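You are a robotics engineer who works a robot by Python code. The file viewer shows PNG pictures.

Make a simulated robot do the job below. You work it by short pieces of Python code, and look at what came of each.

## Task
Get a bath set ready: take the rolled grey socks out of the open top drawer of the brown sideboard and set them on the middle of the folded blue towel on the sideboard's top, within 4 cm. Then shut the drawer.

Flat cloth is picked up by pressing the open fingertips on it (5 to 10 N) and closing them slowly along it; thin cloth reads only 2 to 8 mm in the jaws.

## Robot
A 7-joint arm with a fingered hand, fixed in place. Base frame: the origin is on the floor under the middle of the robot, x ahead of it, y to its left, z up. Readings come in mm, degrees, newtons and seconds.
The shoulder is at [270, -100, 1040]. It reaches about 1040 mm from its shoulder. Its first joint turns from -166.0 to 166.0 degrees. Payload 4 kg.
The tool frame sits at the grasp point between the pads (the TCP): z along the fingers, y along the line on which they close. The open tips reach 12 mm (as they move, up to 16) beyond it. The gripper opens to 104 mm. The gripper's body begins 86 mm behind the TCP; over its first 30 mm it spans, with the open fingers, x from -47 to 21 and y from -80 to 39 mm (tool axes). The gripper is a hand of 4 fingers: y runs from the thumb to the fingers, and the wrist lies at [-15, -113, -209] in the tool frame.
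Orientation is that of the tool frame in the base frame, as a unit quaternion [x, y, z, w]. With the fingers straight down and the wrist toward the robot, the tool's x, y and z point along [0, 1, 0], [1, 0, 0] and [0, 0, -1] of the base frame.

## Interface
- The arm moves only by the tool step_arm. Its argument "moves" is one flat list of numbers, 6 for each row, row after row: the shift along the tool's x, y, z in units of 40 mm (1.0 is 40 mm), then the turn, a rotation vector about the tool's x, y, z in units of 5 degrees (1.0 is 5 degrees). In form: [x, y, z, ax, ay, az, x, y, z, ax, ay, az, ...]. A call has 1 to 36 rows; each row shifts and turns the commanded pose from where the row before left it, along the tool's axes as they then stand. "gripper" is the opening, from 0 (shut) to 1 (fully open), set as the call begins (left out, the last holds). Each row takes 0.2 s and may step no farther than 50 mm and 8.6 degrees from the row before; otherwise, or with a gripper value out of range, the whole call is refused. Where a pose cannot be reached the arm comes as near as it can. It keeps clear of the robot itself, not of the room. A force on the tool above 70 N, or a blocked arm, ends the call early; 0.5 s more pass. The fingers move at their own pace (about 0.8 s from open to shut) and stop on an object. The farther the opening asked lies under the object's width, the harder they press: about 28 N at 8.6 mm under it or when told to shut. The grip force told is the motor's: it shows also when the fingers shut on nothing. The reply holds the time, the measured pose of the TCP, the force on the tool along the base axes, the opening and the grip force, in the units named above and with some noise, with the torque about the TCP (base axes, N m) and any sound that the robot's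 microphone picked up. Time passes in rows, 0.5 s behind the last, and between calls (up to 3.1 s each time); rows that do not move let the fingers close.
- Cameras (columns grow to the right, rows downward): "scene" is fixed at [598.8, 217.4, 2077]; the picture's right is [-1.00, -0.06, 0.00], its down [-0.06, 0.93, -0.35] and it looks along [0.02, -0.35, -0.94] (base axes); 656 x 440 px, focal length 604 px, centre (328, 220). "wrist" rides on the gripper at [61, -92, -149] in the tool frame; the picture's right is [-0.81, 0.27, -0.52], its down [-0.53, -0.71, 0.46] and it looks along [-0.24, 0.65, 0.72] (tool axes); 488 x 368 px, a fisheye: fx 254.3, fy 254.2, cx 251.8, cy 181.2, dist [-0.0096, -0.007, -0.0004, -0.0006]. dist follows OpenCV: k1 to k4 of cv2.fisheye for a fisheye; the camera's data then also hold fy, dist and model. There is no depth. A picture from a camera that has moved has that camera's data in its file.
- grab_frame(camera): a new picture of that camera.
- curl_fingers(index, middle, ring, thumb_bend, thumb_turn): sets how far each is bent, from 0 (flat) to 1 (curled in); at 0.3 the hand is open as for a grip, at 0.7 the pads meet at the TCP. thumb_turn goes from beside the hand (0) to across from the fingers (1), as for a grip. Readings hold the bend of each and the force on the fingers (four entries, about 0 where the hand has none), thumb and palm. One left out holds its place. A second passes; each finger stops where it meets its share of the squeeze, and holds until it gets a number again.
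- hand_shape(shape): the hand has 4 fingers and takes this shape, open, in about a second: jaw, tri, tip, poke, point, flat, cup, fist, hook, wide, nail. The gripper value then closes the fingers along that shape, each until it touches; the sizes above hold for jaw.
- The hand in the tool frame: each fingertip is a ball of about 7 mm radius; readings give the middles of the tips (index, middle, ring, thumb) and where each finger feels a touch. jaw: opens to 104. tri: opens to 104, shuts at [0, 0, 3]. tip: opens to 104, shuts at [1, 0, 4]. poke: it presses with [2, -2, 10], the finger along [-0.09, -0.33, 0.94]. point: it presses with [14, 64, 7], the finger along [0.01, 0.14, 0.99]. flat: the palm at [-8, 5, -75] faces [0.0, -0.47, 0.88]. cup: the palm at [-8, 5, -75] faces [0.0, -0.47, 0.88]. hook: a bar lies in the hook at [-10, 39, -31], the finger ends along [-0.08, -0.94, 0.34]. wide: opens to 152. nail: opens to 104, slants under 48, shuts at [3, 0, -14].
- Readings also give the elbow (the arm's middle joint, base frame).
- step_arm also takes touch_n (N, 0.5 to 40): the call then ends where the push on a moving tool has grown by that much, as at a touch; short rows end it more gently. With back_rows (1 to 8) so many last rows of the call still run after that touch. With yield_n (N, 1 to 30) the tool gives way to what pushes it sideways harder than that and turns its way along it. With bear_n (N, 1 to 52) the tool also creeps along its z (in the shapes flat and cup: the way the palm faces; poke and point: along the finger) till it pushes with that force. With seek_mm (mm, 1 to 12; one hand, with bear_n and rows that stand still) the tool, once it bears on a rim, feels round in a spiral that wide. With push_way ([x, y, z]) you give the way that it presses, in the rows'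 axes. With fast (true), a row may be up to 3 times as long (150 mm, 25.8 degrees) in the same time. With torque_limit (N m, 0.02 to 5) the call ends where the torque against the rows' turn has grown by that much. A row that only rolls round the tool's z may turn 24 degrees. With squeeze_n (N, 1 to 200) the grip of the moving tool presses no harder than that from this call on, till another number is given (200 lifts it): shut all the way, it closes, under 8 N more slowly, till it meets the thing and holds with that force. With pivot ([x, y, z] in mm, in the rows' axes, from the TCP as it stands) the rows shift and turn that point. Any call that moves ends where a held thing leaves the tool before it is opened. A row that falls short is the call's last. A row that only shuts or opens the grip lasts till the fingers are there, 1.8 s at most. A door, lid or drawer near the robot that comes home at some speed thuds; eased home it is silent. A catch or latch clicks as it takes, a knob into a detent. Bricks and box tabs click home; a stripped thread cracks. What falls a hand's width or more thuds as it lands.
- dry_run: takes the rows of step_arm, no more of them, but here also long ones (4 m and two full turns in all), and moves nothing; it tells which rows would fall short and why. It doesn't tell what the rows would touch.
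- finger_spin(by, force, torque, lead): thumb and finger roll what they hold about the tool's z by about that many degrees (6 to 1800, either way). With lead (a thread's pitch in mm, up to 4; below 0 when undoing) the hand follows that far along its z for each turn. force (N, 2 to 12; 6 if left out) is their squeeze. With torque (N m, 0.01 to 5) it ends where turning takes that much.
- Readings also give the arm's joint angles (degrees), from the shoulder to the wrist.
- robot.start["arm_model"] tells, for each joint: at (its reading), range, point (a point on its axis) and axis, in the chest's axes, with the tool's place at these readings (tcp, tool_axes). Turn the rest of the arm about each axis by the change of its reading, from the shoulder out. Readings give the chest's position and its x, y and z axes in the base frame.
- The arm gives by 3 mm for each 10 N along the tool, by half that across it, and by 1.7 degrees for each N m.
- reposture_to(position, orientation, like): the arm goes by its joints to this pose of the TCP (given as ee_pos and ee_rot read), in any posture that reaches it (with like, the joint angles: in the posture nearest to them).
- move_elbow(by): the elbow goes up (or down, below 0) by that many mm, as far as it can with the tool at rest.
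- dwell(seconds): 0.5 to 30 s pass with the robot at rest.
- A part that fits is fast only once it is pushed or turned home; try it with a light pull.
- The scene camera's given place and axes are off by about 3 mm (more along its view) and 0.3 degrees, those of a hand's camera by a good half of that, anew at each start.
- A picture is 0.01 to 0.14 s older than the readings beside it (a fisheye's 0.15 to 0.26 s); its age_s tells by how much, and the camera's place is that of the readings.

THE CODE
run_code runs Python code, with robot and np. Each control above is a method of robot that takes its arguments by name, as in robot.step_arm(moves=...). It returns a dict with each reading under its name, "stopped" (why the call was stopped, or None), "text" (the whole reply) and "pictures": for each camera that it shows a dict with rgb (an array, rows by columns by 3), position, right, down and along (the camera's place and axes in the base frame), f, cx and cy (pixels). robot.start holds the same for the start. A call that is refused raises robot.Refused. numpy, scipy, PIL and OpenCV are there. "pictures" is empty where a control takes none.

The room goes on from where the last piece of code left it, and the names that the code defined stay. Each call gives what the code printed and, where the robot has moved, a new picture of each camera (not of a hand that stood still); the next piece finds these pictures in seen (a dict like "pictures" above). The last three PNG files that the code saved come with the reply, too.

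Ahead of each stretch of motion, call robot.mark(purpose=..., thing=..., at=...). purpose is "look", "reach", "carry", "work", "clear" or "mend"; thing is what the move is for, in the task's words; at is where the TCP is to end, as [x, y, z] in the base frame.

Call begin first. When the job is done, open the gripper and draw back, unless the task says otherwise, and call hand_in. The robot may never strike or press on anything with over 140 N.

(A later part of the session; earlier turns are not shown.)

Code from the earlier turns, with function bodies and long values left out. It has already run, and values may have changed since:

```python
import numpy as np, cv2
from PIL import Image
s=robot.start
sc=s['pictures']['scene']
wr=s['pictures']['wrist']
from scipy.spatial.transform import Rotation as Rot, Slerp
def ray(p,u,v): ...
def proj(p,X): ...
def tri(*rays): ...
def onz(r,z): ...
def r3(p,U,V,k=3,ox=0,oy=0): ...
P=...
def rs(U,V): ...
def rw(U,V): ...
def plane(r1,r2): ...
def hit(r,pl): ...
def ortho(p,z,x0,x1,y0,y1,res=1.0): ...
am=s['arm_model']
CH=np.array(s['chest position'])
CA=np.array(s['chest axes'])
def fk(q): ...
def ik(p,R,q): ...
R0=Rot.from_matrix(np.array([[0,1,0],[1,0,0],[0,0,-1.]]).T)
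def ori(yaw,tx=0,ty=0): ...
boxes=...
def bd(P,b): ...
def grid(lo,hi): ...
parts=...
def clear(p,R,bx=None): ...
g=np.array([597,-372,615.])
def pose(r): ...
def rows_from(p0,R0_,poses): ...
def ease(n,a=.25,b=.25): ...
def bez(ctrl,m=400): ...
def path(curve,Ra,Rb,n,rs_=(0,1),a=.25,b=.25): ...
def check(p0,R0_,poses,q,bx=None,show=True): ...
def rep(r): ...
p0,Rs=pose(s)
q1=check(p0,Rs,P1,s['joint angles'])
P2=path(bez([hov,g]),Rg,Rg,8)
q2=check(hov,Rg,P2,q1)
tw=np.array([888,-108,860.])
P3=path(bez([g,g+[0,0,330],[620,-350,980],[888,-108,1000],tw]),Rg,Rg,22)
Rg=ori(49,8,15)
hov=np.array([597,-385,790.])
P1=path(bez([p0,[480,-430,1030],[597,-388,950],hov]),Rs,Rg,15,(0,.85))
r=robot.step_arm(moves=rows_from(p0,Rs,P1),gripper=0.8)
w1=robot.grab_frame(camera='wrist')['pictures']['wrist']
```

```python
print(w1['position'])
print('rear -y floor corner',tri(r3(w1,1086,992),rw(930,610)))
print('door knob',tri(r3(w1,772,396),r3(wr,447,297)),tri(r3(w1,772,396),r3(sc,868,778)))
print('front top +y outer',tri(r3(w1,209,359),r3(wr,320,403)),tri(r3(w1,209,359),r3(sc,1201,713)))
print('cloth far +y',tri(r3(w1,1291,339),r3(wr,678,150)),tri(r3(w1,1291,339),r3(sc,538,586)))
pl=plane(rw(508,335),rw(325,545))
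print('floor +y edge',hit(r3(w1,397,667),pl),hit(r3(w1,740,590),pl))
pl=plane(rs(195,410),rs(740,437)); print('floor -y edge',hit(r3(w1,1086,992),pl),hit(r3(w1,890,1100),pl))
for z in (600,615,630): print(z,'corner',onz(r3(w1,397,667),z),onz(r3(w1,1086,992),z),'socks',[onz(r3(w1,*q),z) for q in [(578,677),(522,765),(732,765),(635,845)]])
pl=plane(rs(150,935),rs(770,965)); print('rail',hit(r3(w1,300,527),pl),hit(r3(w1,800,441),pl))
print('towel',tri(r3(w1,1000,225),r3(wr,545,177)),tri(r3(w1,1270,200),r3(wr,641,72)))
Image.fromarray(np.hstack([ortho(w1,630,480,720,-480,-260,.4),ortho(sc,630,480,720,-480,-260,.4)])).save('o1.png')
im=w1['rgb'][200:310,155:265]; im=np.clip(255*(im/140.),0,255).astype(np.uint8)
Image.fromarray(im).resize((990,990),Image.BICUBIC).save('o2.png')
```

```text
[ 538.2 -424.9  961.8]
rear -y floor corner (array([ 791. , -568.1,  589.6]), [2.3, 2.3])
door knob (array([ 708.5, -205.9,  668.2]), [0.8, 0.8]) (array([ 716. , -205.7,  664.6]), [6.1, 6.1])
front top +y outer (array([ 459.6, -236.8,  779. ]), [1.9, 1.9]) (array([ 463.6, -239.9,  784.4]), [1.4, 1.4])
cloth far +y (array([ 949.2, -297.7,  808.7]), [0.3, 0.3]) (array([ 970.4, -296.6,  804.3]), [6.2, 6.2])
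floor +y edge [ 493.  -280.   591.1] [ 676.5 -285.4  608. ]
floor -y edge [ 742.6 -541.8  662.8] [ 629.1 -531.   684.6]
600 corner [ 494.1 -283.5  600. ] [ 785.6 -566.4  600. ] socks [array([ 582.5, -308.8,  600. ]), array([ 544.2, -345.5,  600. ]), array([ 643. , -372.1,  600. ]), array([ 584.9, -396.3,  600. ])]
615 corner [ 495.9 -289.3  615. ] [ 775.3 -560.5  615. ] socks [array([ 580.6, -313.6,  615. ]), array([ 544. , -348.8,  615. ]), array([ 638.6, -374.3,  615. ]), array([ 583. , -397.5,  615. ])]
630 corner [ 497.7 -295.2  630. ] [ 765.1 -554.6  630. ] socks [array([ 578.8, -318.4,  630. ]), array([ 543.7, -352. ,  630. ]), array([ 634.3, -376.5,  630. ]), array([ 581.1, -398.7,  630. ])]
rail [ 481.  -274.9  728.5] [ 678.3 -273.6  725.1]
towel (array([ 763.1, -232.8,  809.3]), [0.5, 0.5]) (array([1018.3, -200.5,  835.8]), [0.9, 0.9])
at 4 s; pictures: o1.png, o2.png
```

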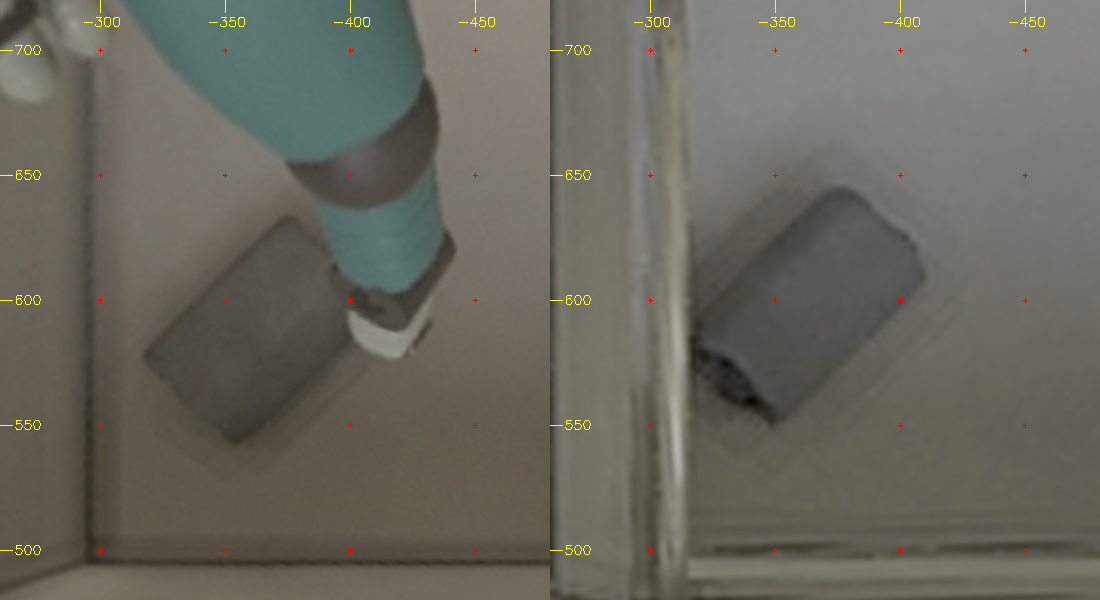

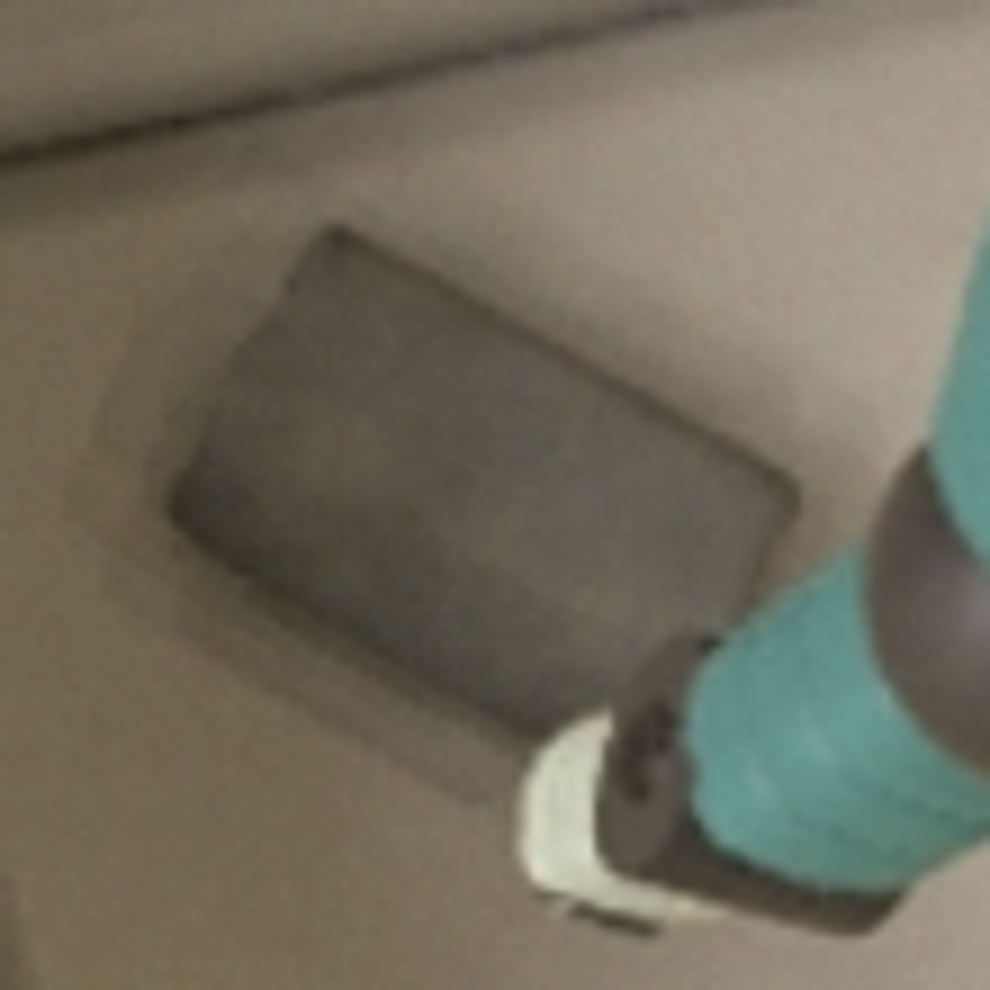

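```python
boxes['front']=([458,-631,556],[480,-237,780]); boxes['side+']=([480,-282,580],[800,-266,735]); boxes['top']=([722,-1000,775],[1150,168,805])
p,R=pose(r); Rg=ori(45,8,15); g=np.array([590,-360,613.]); pre=g+[0,0,26]
P2=path(bez([p,[591,-364,730],pre]),R,Rg,7,(0,.8),a=.3,b=.35)
check(p,R,P2+[(g,Rg)],r['joint angles'])
robot.mark(purpose='reach',thing='rolled grey socks',at=g.tolist())
r=robot.step_arm(moves=rows_from(p,R,P2)); rep(r)
if r['stopped'] is None and np.linalg.norm(r['wrist_force'])<3:
    r=robot.step_arm(moves=rows_from(pre,Rg,[(pre+(g-pre)*k/5,Rg) for k in range(1,6)]),touch_n=3); rep(r)
w2=robot.grab_frame(camera='wrist')['pictures']['wrist']
Image.fromarray(w2['rgb']).resize((1464,1104),Image.BICUBIC).save('w1.png')
```

```text
rows 8 max mm 28.94101615354927 max deg 0.8876211184959493
q end [  65.   66.   18.  109.   22.   27. -117.] elbow [ 451. -458. 1179.] worst {'fingers': ('side+', 13), 'body': ('top', 40), 'wrist': ('innerfront', 50), 'cam': ('front', 20)}
stopped None
clock 5.8
ee_pos [589.1, -362.0, 639.1]
ee_rot [0.367, 0.918, -0.017, -0.146]
wrist_force [-0.5, -0.5, 0.2]
ft_torque [0.02, 0.01, 0.01]
gripper_width 84.2
finger_force 0.0
finger forces [0.0, 0.1, 0.1, 0.0, 0.0, 0.1]
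fingertips [[5.8, 47.6, 4.0], [-10.4, 49.0, 3.7], [-27.0, 50.2, -0.3], [0.2, -49.0, 2.3]]
joint angles [65.5, 61.9, 18.8, 111.7, 20.6, 27.9, -115.2]
elbow [442.0, -450.9, 1208.2]
stopped None
clock 7.2
ee_pos [588.6, -360.2, 612.2]
ee_rot [0.367, 0.918, -0.017, -0.146]
wrist_force [0.1, 0.0, 0.1]
ft_torque [0.0, 0.01, -0.02]
gripper_width 84.2
finger_force 0.0
finger forces [0.0, 0.0, 0.0, 0.1, 0.1, 0.1]
fingertips [[5.8, 47.6, 4.0], [-10.4, 49.0, 3.7], [-27.0, 50.2, -0.3], [0.2, -49.0, 2.3]]
joint angles [65.5, 65.5, 18.7, 110.0, 20.1, 26.2, -115.8]
elbow [448.1, -457.2, 1177.9]
at 7 s; pictures: scene, wrist, w1.png
```

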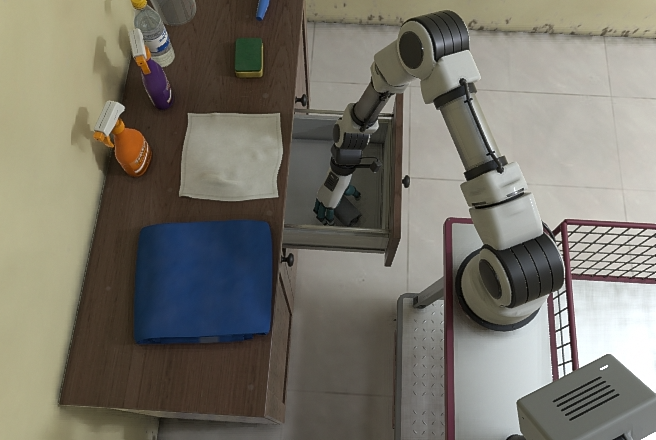

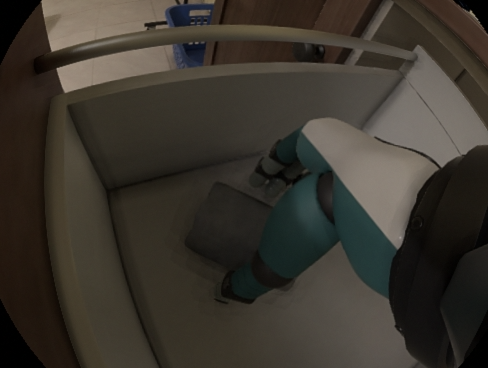

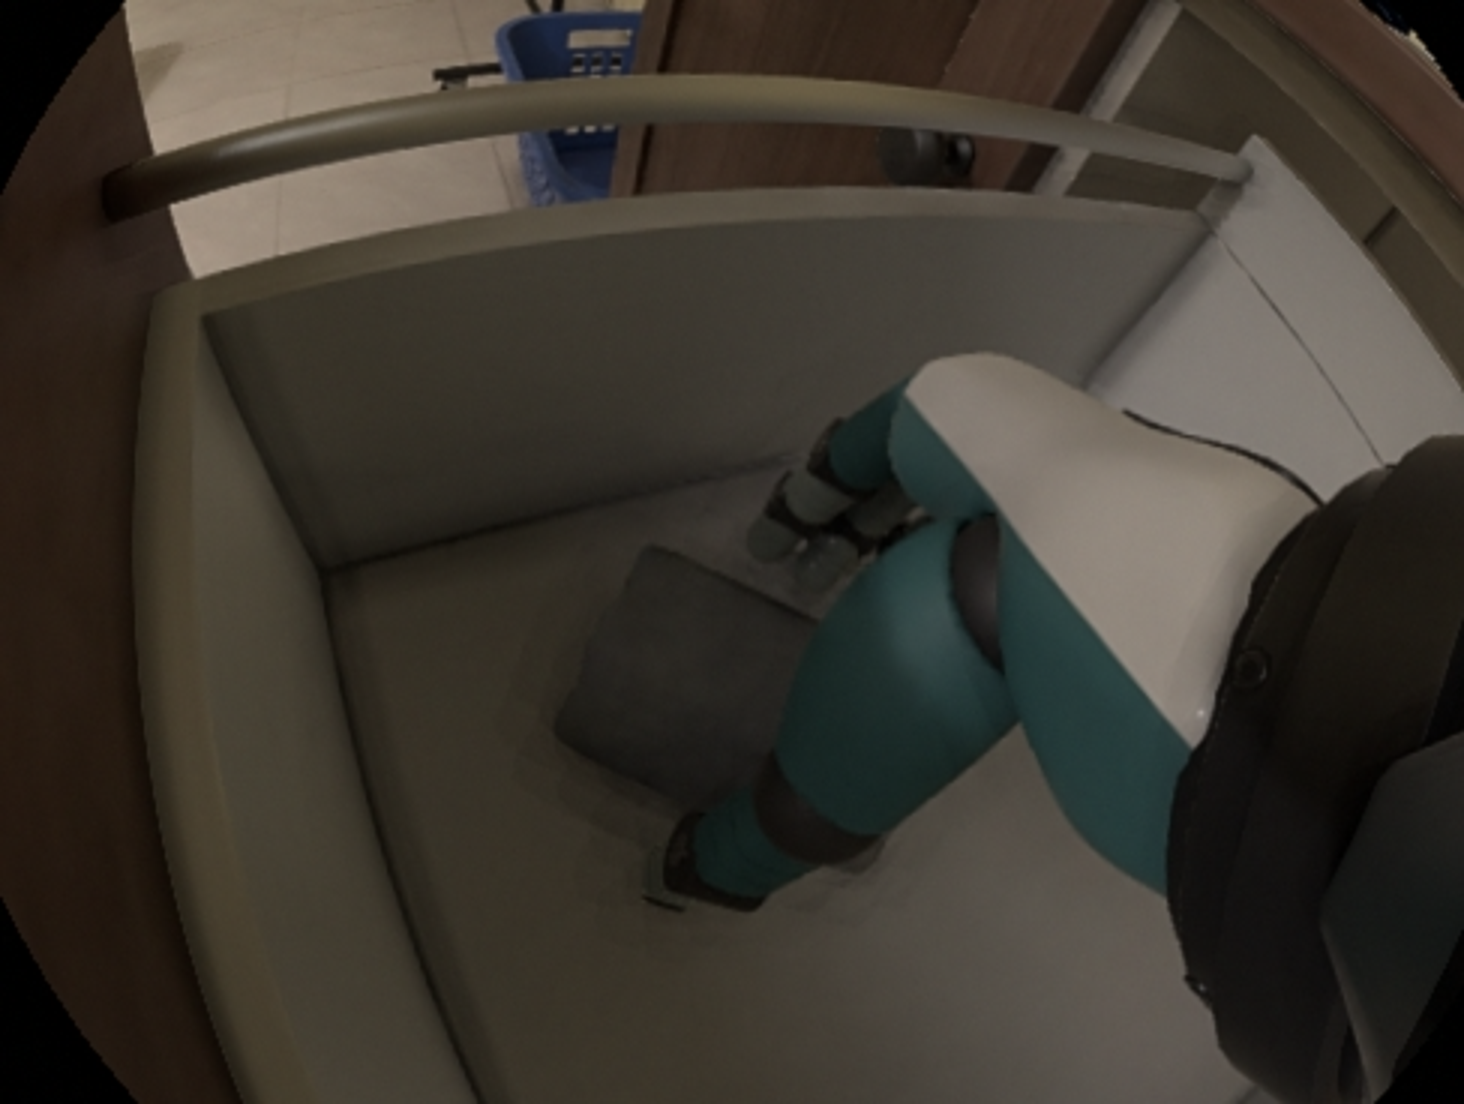

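```python
print('floor corner',tri(r3(w1,397,667),r3(w2,326,573)))
print('sock corners',tri(r3(w1,578,677),r3(w2,650,546)),tri(r3(w1,522,765),r3(w2,554,728)))
p,R=pose(r); print([ (p+R.apply(t)).round() for t in r['fingertips']])
print('rail front',tri(r3(w1,300,527),r3(w2,108,198)))
print(3*proj(w2,[p+R.apply(t) for t in r['fingertips']])+1)
s2=robot.grab_frame(camera='scene')['pictures']['scene']
print(proj(s2,[p+R.apply(t) for t in r['fingertips']]))
im=s2['rgb'][150:240,300:390]; im=np.clip(255*(im/160.)**.8,0,255).astype(np.uint8); im=cv2.resize(im,(900,900),interpolation=cv2.INTER_CUBIC)
for u,v in proj(s2,[p+R.apply(t) for t in r['fingertips']]): cv2.circle(im,(int((u-300+.5)*10),int((v-150+.5)*10)),5,(255,0,0),-1)
Image.fromarray(im).save('o2.png')
```

```text
floor corner (array([ 487.2, -263.9,  549.4]), [0.8, 0.8])
sock corners (array([ 582.1, -311.2,  605.9]), [0.6, 0.6]) (array([ 545.4, -340.8,  569.9]), [2.0, 2.0])
[array([ 615., -321.,  603.]), array([ 628., -331.,  599.]), array([ 641., -342.,  599.]), array([ 555., -396.,  617.])]
rail front (array([ 475. , -263. ,  709.1]), [1.4, 1.4])
[[769.56783434 550.91072713]
 [816.76610148 576.76926837]
 [870.10062596 597.36747823]
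 [674.78776908 883.02775044]]
[[334.91485135 226.94159516]
 [330.47420452 223.59769244]
 [325.63948417 219.54108311]
 [359.70136399 199.87894279]]
at 7 s; pictures: o2.png
```

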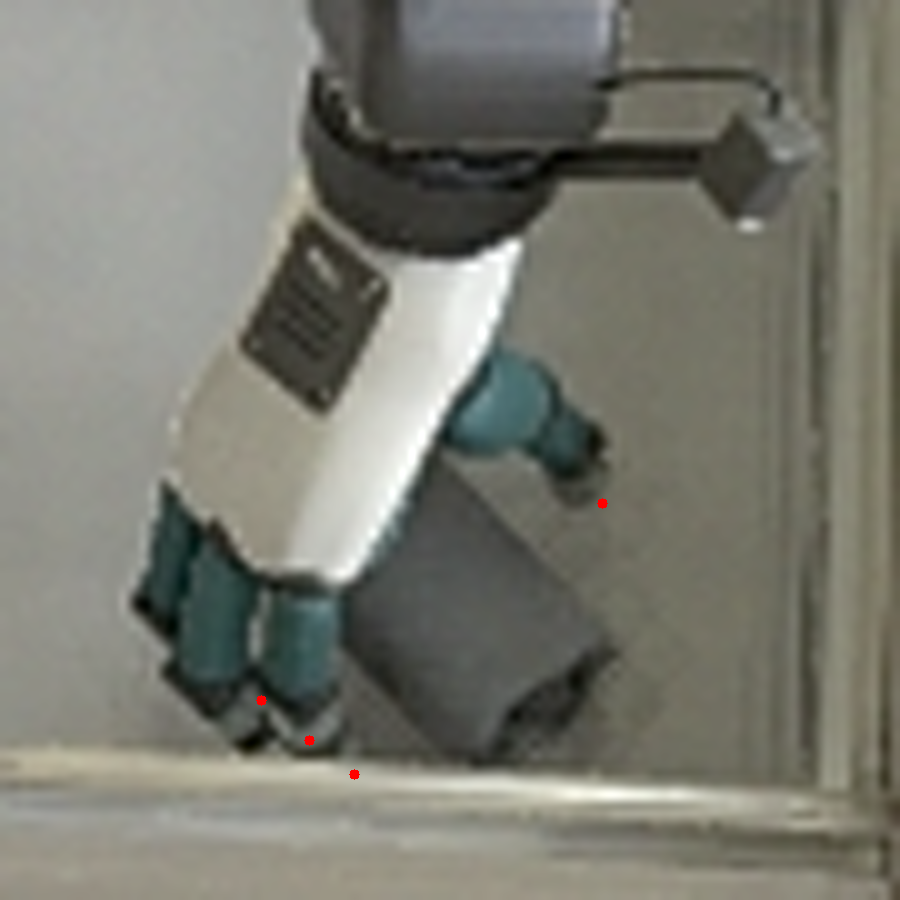

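```python
from scipy.optimize import least_squares
def px(U,V,k=3,ox=0,oy=0): return np.array([(U+.5)/k-.5+ox,(V+.5)/k-.5+oy])
ps=lambda U,V:px(U,V,6,260,70); pw=lambda U,V:px(U,V,6,90,60)
cams={'sc':sc,'wr':wr,'w1':w1,'w2':w2}
def corr(p,e):
    A=np.stack([p['right'],p['down'],p['along']],1); q=dict(p)
    q['position']=p['position']+A@e[:3]; B=A@Rot.from_rotvec(np.radians(e[3:])).as_matrix()
    q['right'],q['down'],q['along']=B.T; return q
obs={'A':{'w1':px(397,667),'w2':px(326,573)},'B':{'w1':px(1086,992),'wr':pw(930,610)},
'dknob':{'w1':px(772,396),'wr':px(447,297),'sc':px(868,778),'w2':px(905,152)},
'D':{'w1':px(209,359),'wr':px(320,403),'sc':px(1201,713)},'E':{'w1':px(1291,339),'wr':px(678,150),'sc':px(538,586)},
'railf':{'w1':px(300,527),'w2':px(108,198),'sc':ps(775,965)},'railr':{'w2':px(1245,172),'wr':pw(567,180)},
'sock1':{'w1':px(578,677),'w2':px(650,546)},'sock2':{'w1':px(522,765),'w2':px(554,728),'sc':ps(610,870)},
'towel1':{'w1':px(1000,225),'wr':px(545,177)},'towel2':{'w1':px(1270,200),'wr':px(641,72)}}
for k in ['knob','front bot +y','cloth near+y','cloth near-y','cloth far-y','cart corner']: obs[k]={'sc':px(*P[k][0]),'wr':px(*P[k][1])}
names=list(obs); X0=np.array([tri(*[ray(cams[c],*u) for c,u in obs[k].items()])[0] for k in names])
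tips=np.array([p+R.apply(t) for t in r['fingertips']])
def res(x):
    C={c:corr(cams[c],x[:6] if c=='sc' else x[6:12]) for c in cams}; X=x[12:].reshape(-1,3); o=[x[:3]/4,x[3:6]/.3,x[6:9]/2,x[9:12]/.2]
    for k,Xk in zip(names,X):
        for c,u in obs[k].items(): o.append((proj(C[c],Xk)[0]-u)/.8)
    o.append((proj(C['w2'],tips[0])[0]-px(772,538))/1.5); o.append((proj(C['w2'],tips[1])[0]-px(820,565))/1.5)
    o.append((proj(C['sc'],tips[3])[0]-px(583,478,10,300,150))/1)
    o.append([(X[0,2]-X[1,2])/1.5]); 
    o.append([(X[5,2]-X[6,2])/1.5])
    return np.concatenate(o)
f=least_squares(res,np.r_[np.zeros(12),X0.ravel()],loss='soft_l1')
print(f.x[:12].round(2),f.cost)
C={c:corr(cams[c],f.x[:6] if c=='sc' else f.x[6:12]) for c in cams}
for k,Xk in zip(names,f.x[12:].reshape(-1,3)): print(k,Xk.round(),{c:(proj(C[c],Xk)[0]-u).round(1).tolist() for c,u in obs[k].items()})
for z in (560,575,590): print(z,onz(ray(C['sc'],*ps(740,437)),z),onz(ray(C['w1'],*px(1086,992)),z),onz(ray(C['w2'],*px(326,573)),z))
print(w1['position'],w2['position'],w1['age_s'],w2['age_s'])
```

```text
[ 1.52  1.38 -0.47 -0.29  0.2  -0.08 -0.4   1.85 -0.24 -0.37 -0.04  0.09] 28.467667224370985
A [ 488. -274.  562.] {'w1': [-0.0, 0.7], 'w2': [-0.0, -0.4]}
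B [ 809. -584.  562.] {'w1': [-0.2, -0.7], 'wr': [2.1, 0.9]}
dknob [ 715. -201.  649.] {'w1': [-0.0, 1.5], 'wr': [-1.3, 0.9], 'sc': [0.2, 1.0], 'w2': [0.9, -0.7]}
D [ 458. -235.  775.] {'w1': [-0.1, 0.5], 'wr': [-1.1, -1.9], 'sc': [-0.3, -0.3]}
E [ 967. -296.  798.] {'w1': [0.0, 0.4], 'wr': [-0.1, -1.6], 'sc': [0.1, 0.1]}
railf [ 476. -272.  712.] {'w1': [-0.0, 3.2], 'w2': [0.1, -0.7], 'sc': [0.8, 0.1]}
railr [ 775. -287.  717.] {'w2': [-1.1, 0.6], 'wr': [3.1, -1.0]}
sock1 [ 580. -316.  608.] {'w1': [0.3, 0.2], 'w2': [-0.2, -0.1]}
sock2 [ 542. -352.  599.] {'w1': [0.4, 2.2], 'w2': [-0.3, -0.4], 'sc': [-0.3, -0.0]}
towel1 [ 762. -236.  806.] {'w1': [-0.1, 0.1], 'wr': [0.2, -0.3]}
towel2 [1011. -207.  834.] {'w1': [-0.4, 0.0], 'wr': [0.7, -0.2]}
knob [ 433. -429.  656.] {'sc': [0.3, 0.5], 'wr': [0.5, -0.1]}
front bot +y [ 456. -234.  546.] {'sc': [-0.0, -0.0], 'wr': [-0.0, 0.0]}
cloth near+y [ 742. -309.  795.] {'sc': [-0.1, -0.2], 'wr': [-0.3, -0.0]}
cloth near-y [ 758. -527.  796.] {'sc': [-0.0, -0.1], 'wr': [-0.1, -0.0]}
cloth far-y [ 980. -514.  791.] {'sc': [-0.0, -0.0], 'wr': [-0.0, -0.0]}
cart corner [ 363. -256.  855.] {'sc': [0.1, 0.0], 'wr': [0.1, -0.0]}
560 [ 488.7 -588.6  560. ] [ 809.7 -586.   560. ] [ 487.1 -273.3  560. ]
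575 [ 489.7 -580.6  575. ] [ 799.5 -580.   575. ] [ 489.8 -281.6  575. ]
590 [ 490.8 -572.6  590. ] [ 789.4 -574.   590. ] [ 492.5 -289.8  590. ]
[ 538.2 -424.9  961.8] [ 528.1 -395.4  784.6] 0.213 0.217
at 7 s; pictures: none, as the robot has not moved
```

```python
robot.mark(purpose='reach',thing='rolled grey socks',at=[590,-360,592])
pc=g.copy()
ps_=[(pc+[0,0,-3.5*k],Rg) for k in range(1,7)]
r=robot.step_arm(moves=rows_from(pc,Rg,ps_),touch_n=2.5); rep(r)
w3=robot.grab_frame(camera='wrist')['pictures']['wrist']
Image.fromarray(np.clip(255*(w3['rgb']/200.)**.8,0,255).astype(np.uint8)).resize((1464,1104),Image.BICUBIC).save('w1.png')
```

```text
stopped stopped in row 6: the force on the tool changed by as much as was asked; the commanded pose now lies on the row's line, as far along as the tool got
clock 8.9
ee_pos [590.1, -360.4, 598.2]
ee_rot [0.367, 0.918, -0.017, -0.146]
wrist_force [0.0, 0.0, 0.7]
ft_torque [0.0, -0.03, 0.03]
gripper_width 84.2
finger_force 0.0
finger forces [0.1, 0.1, 0.4, 0.0, 0.0, 0.0]
fingertips [[5.8, 47.6, 4.0], [-10.4, 49.0, 3.7], [-27.4, 48.8, 0.0], [0.2, -49.0, 2.3]]
joint angles [65.3, 67.4, 18.5, 108.8, 20.4, 25.6, -116.6]
elbow [453.1, -464.4, 1168.5]
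at 9 s; pictures: scene, wrist, w1.png
```

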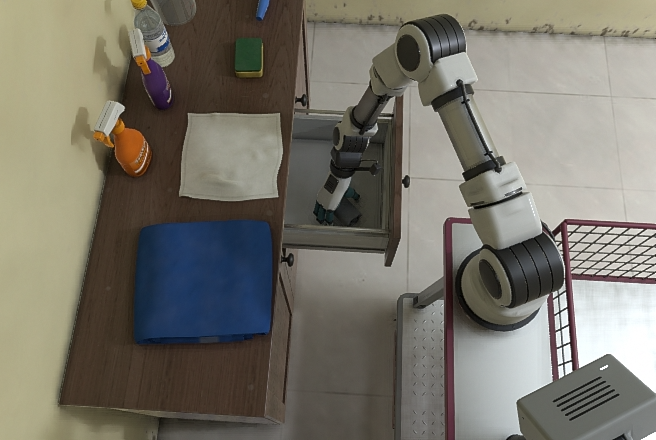

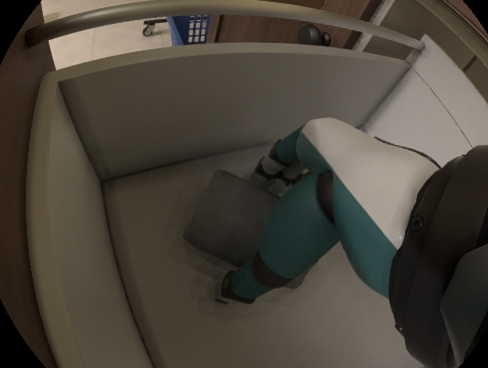

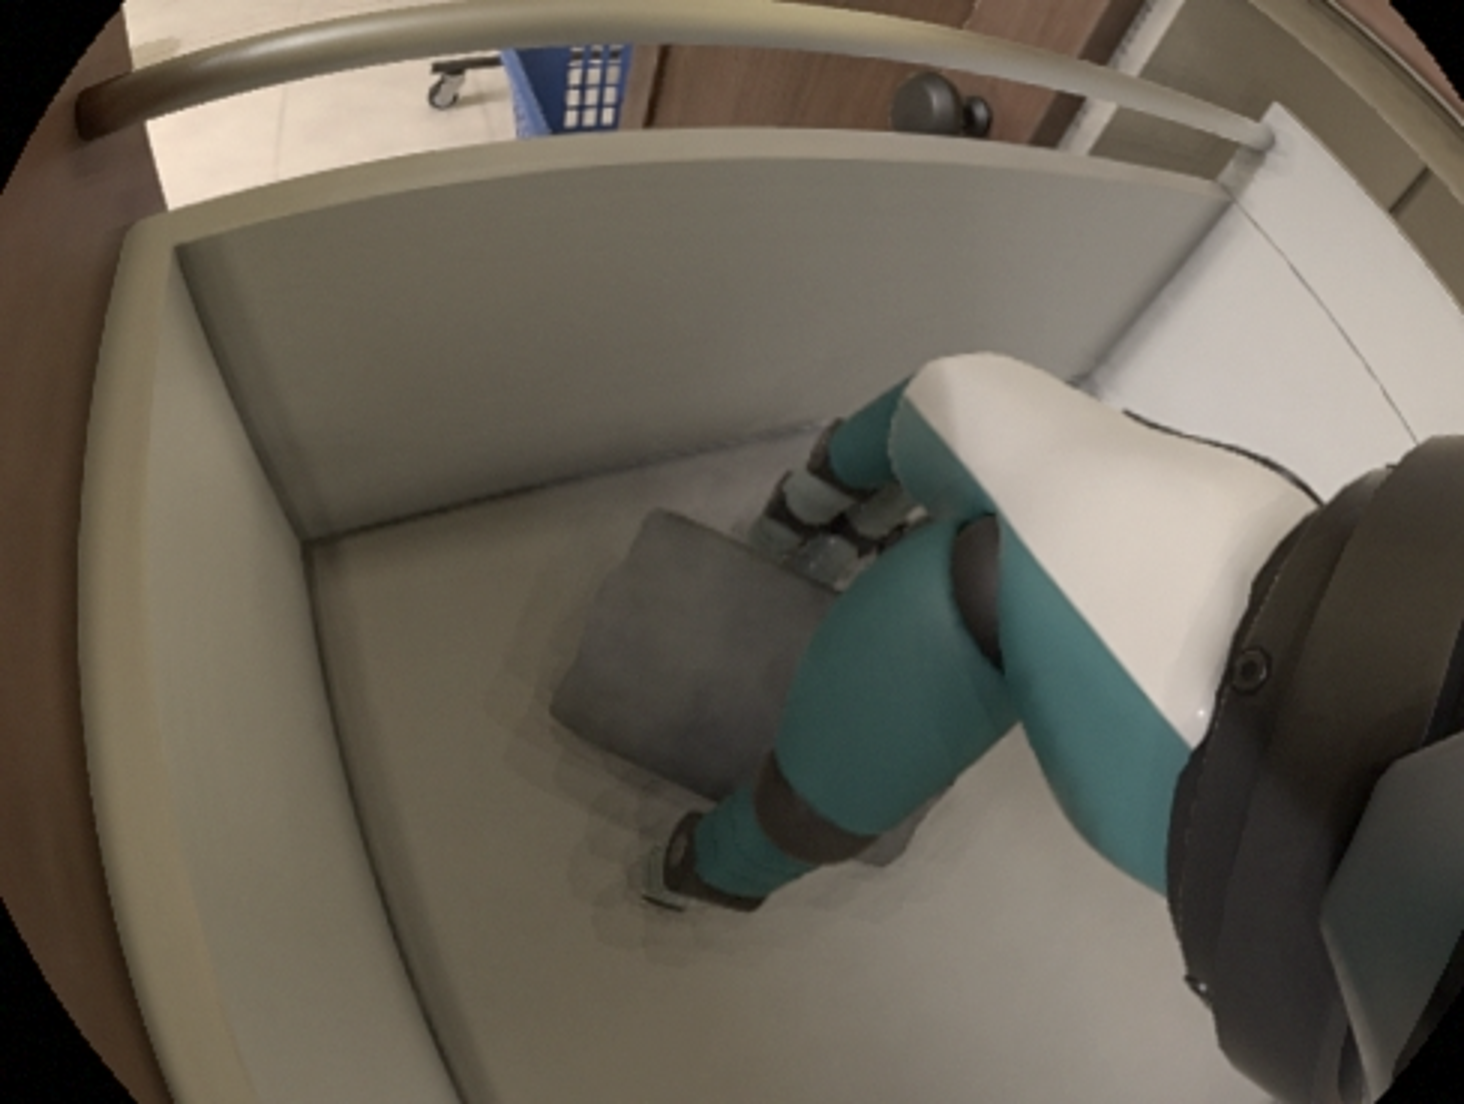

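```python
p,R=pose(r)
robot.mark(purpose='reach',thing='rolled grey socks',at=(p+[0,0,1]).tolist())
r=robot.step_arm(moves=rows_from(p,R,[(p+[0,0,1],R)]*5),gripper=0.0,squeeze_n=12); rep(r); print(r['text'])
w4=robot.grab_frame(camera='wrist')['pictures']['wrist']
Image.fromarray(np.clip(255*(w4['rgb']/200.)**.8,0,255).astype(np.uint8)).resize((1464,1104),Image.BICUBIC).save('w1.png')
```

```text
stopped None
clock 10.4
ee_pos [589.7, -360.1, 598.6]
ee_rot [0.367, 0.918, -0.018, -0.147]
wrist_force [0.7, -0.1, 1.2]
ft_torque [0.01, 0.0, -0.04]
gripper_width 51.3
finger_force 0.1
finger forces [0.0, 0.0, 0.1, 0.0, 0.0, 0.0]
fingertips [[6.6, 28.8, 4.2], [-11.6, 28.9, 3.6], [-26.7, 29.9, 0.5], [-0.3, -36.6, 3.1]]
joint angles [65.2, 67.3, 18.4, 108.9, 20.4, 25.6, -116.6]
elbow [451.8, -461.9, 1166.5]
clock: 10.4
ee_pos: [589.7, -360.1, 598.6]
ee_rot: [0.367, 0.918, -0.018, -0.147]
wrist_force: [0.7, -0.1, 1.2]
mean force: [-0.13, 0.06, -0.16]
ft_torque: [0.01, 0.0, -0.04]
gripper_width: 51.3
finger_force: 0.1
shape: jaw
bend: [0.53, 0.53, 0.53, 0.47, 1.0]
finger forces: [0.0, 0.0, 0.1, 0.0, 0.0, 0.0]
fingertips: [[6.6, 28.8, 4.2], [-11.6, 28.9, 3.6], [-26.7, 29.9, 0.5], [-0.3, -36.6, 3.1]]
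joint angles: [65.2, 67.3, 18.4, 108.9, 20.4, 25.6, -116.6]
elbow: [451.8, -461.9, 1166.5]
joints allow a turn about the tool's z of: [360.0, -150.0]
chest position: [272.5, -2.6, 1039.9]
chest axes: [[1.0, 0.0, -0.0016], [0.0, 1.0, 0.0021], [0.0016, -0.0021, 1.0]]
at 11 s; pictures: scene, wrist, w1.png
```

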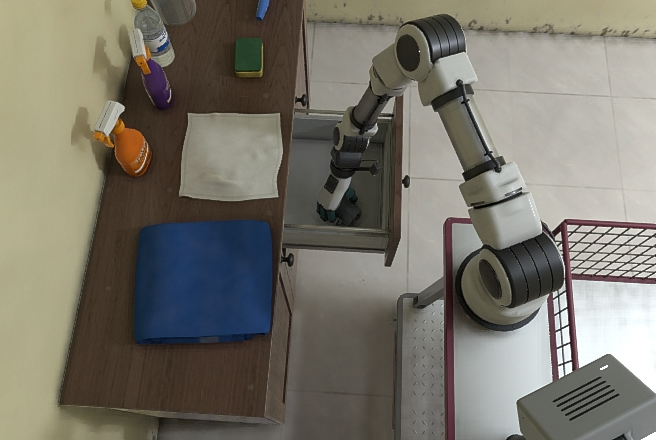

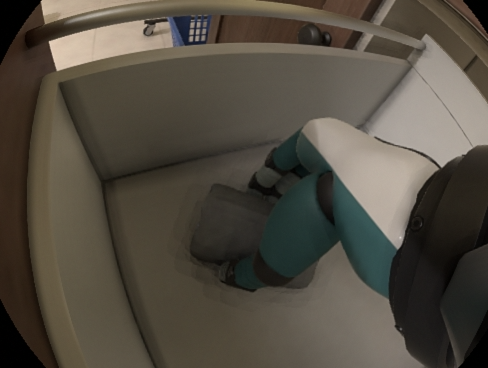

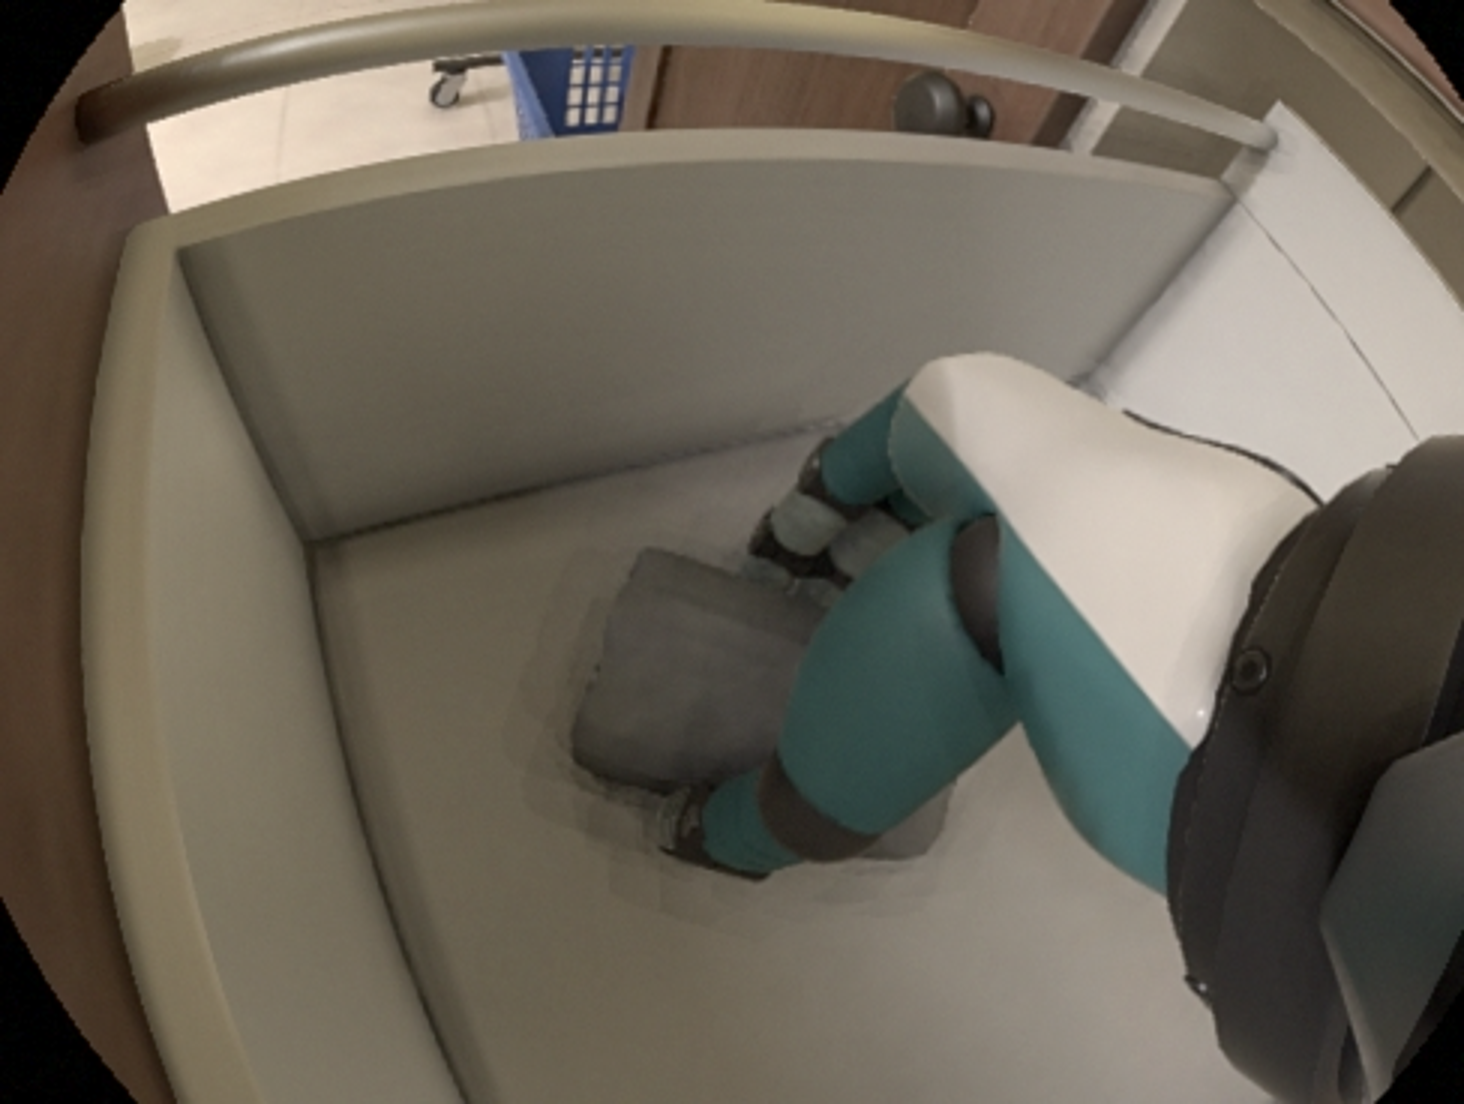

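```python
r=robot.dwell(seconds=0.5); print(r['text'])
w4=robot.grab_frame(camera='wrist')['pictures']['wrist']
Image.fromarray(np.clip(255*(w4['rgb']/200.)**.8,0,255).astype(np.uint8)).resize((1464,1104),Image.BICUBIC).save('w1.png')
```

```text
clock: 14.8
ee_pos: [589.6, -360.1, 598.5]
ee_rot: [0.367, 0.918, -0.017, -0.146]
wrist_force: [-0.2, -0.1, -0.2]
mean force: [0.15, -0.19, -0.18]
ft_torque: [0.0, 0.01, 0.01]
gripper_width: 7.0
finger_force: 11.7
shape: jaw
bend: [0.7, 0.71, 0.71, 0.55, 0.99]
finger forces: [0.0, 0.0, 0.0, 0.1, 0.0, 0.0]
fingertips: [[2.1, 2.4, 3.3], [-10.3, 0.3, 3.8], [-27.6, 3.6, 1.8], [2.0, -32.3, 2.3]]
joint angles: [65.3, 67.3, 18.4, 108.9, 20.4, 25.6, -116.6]
elbow: [451.8, -461.9, 1166.5]
chest position: [272.5, -2.6, 1039.9]
chest axes: [[1.0, 0.0, -0.0016], [0.0, 1.0, 0.0021], [0.0016, -0.0021, 1.0]]
at 15 s; pictures: scene, wrist, w1.png
```

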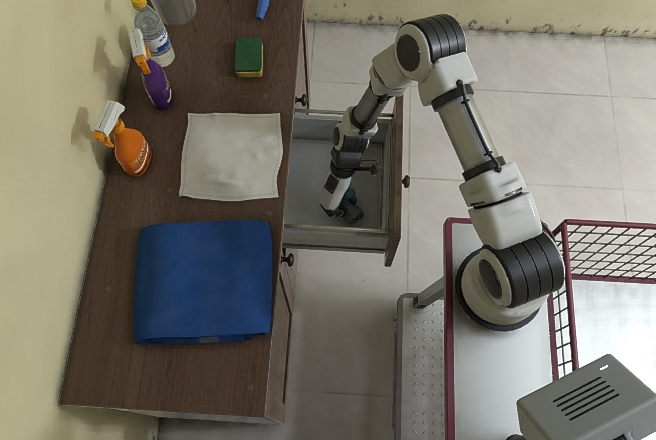

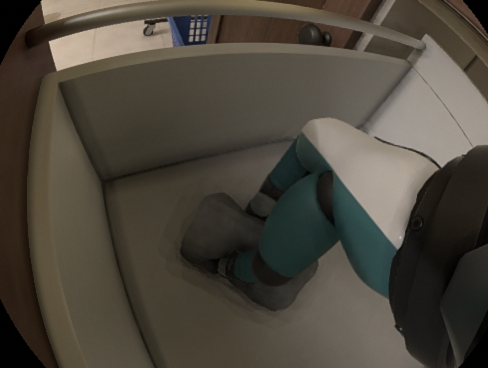

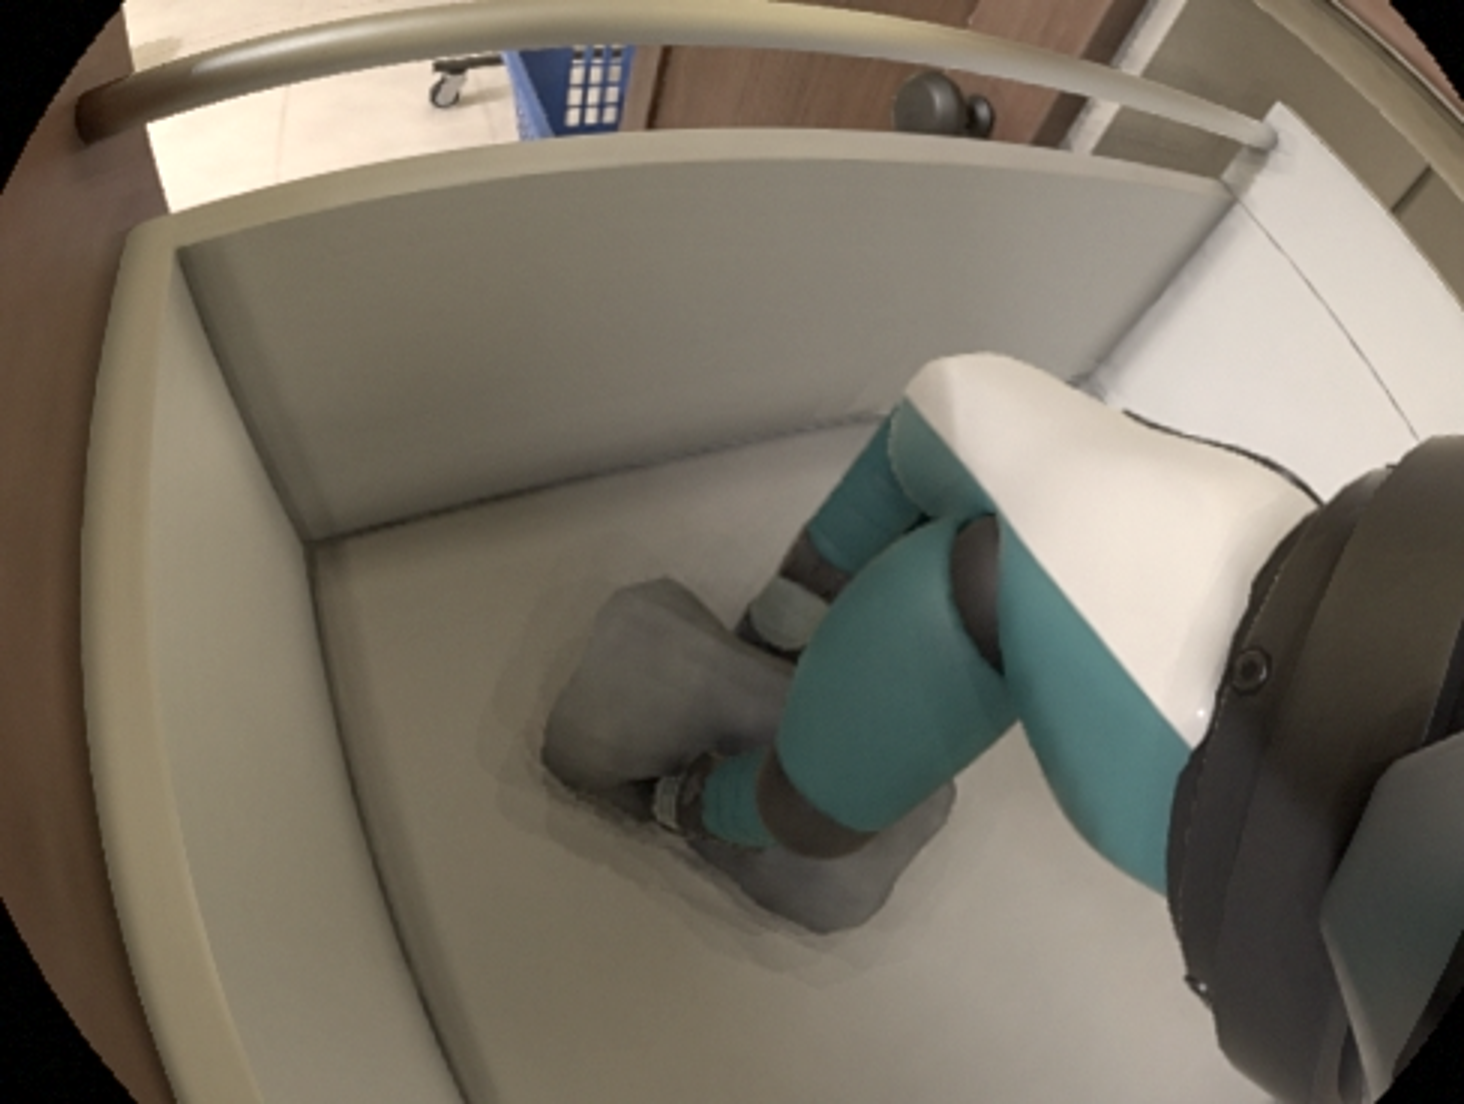

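```python
p,R=pose(r)
up=np.array([598,-362,850.])
P3=path(bez([p,p+[0,0,150],up]),R,Rg,11,a=.4,b=.2)
check(p,R,P3,r['joint angles'])
robot.mark(purpose='carry',thing='rolled grey socks',at=up.tolist())
r=robot.step_arm(moves=rows_from(p,R,P3)); print(r['text'])
w5=robot.grab_frame(camera='wrist')['pictures']['wrist']
Image.fromarray(np.clip(255*(w5['rgb']/220.)**.8,0,255).astype(np.uint8)).resize((1464,1104),Image.BICUBIC).save('w1.png')
s5=robot.grab_frame(camera='scene')['pictures']['scene']
Image.fromarray(s5['rgb'][80:260,270:420]).resize((900,1080),Image.BICUBIC).save('o2.png')
```

```text
rows 11 max mm 29.1265336076918 max deg 0.05813991744060186
q end [  66.   36.   21.  116.   22.   48. -106.] elbow [ 396. -348. 1361.] worst {'fingers': ('side+', 13), 'body': ('top', 40), 'wrist': ('innerfront', 48), 'cam': ('front', 17)}
clock: 18.3
ee_pos: [596.5, -360.4, 850.5]
ee_rot: [0.37, 0.917, -0.013, -0.148]
wrist_force: [0.8, 0.2, -0.2]
ft_torque: [0.03, -0.02, -0.04]
gripper_width: 4.6
finger_force: 11.9
shape: jaw
bend: [0.7, 0.71, 0.71, 0.55, 0.99]
finger forces: [0.0, 0.0, 0.0, 0.1, 0.0, 0.1]
fingertips: [[3.1, 2.4, 3.9], [-11.3, 0.6, 4.9], [-27.6, 3.6, 1.8], [2.4, -33.0, 3.6]]
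joint angles: [66.9, 35.5, 21.9, 117.1, 22.1, 47.1, -105.7]
elbow: [390.4, -349.1, 1364.0]
joints allow a turn about the tool's z of: [310.0, -150.0]
chest position: [272.4, -2.3, 1039.9]
chest axes: [[1.0, 0.0, -0.0016], [0.0, 1.0, 0.0018], [0.0016, -0.0018, 1.0]]
at 19 s; pictures: scene, wrist, w1.png, o2.png
```

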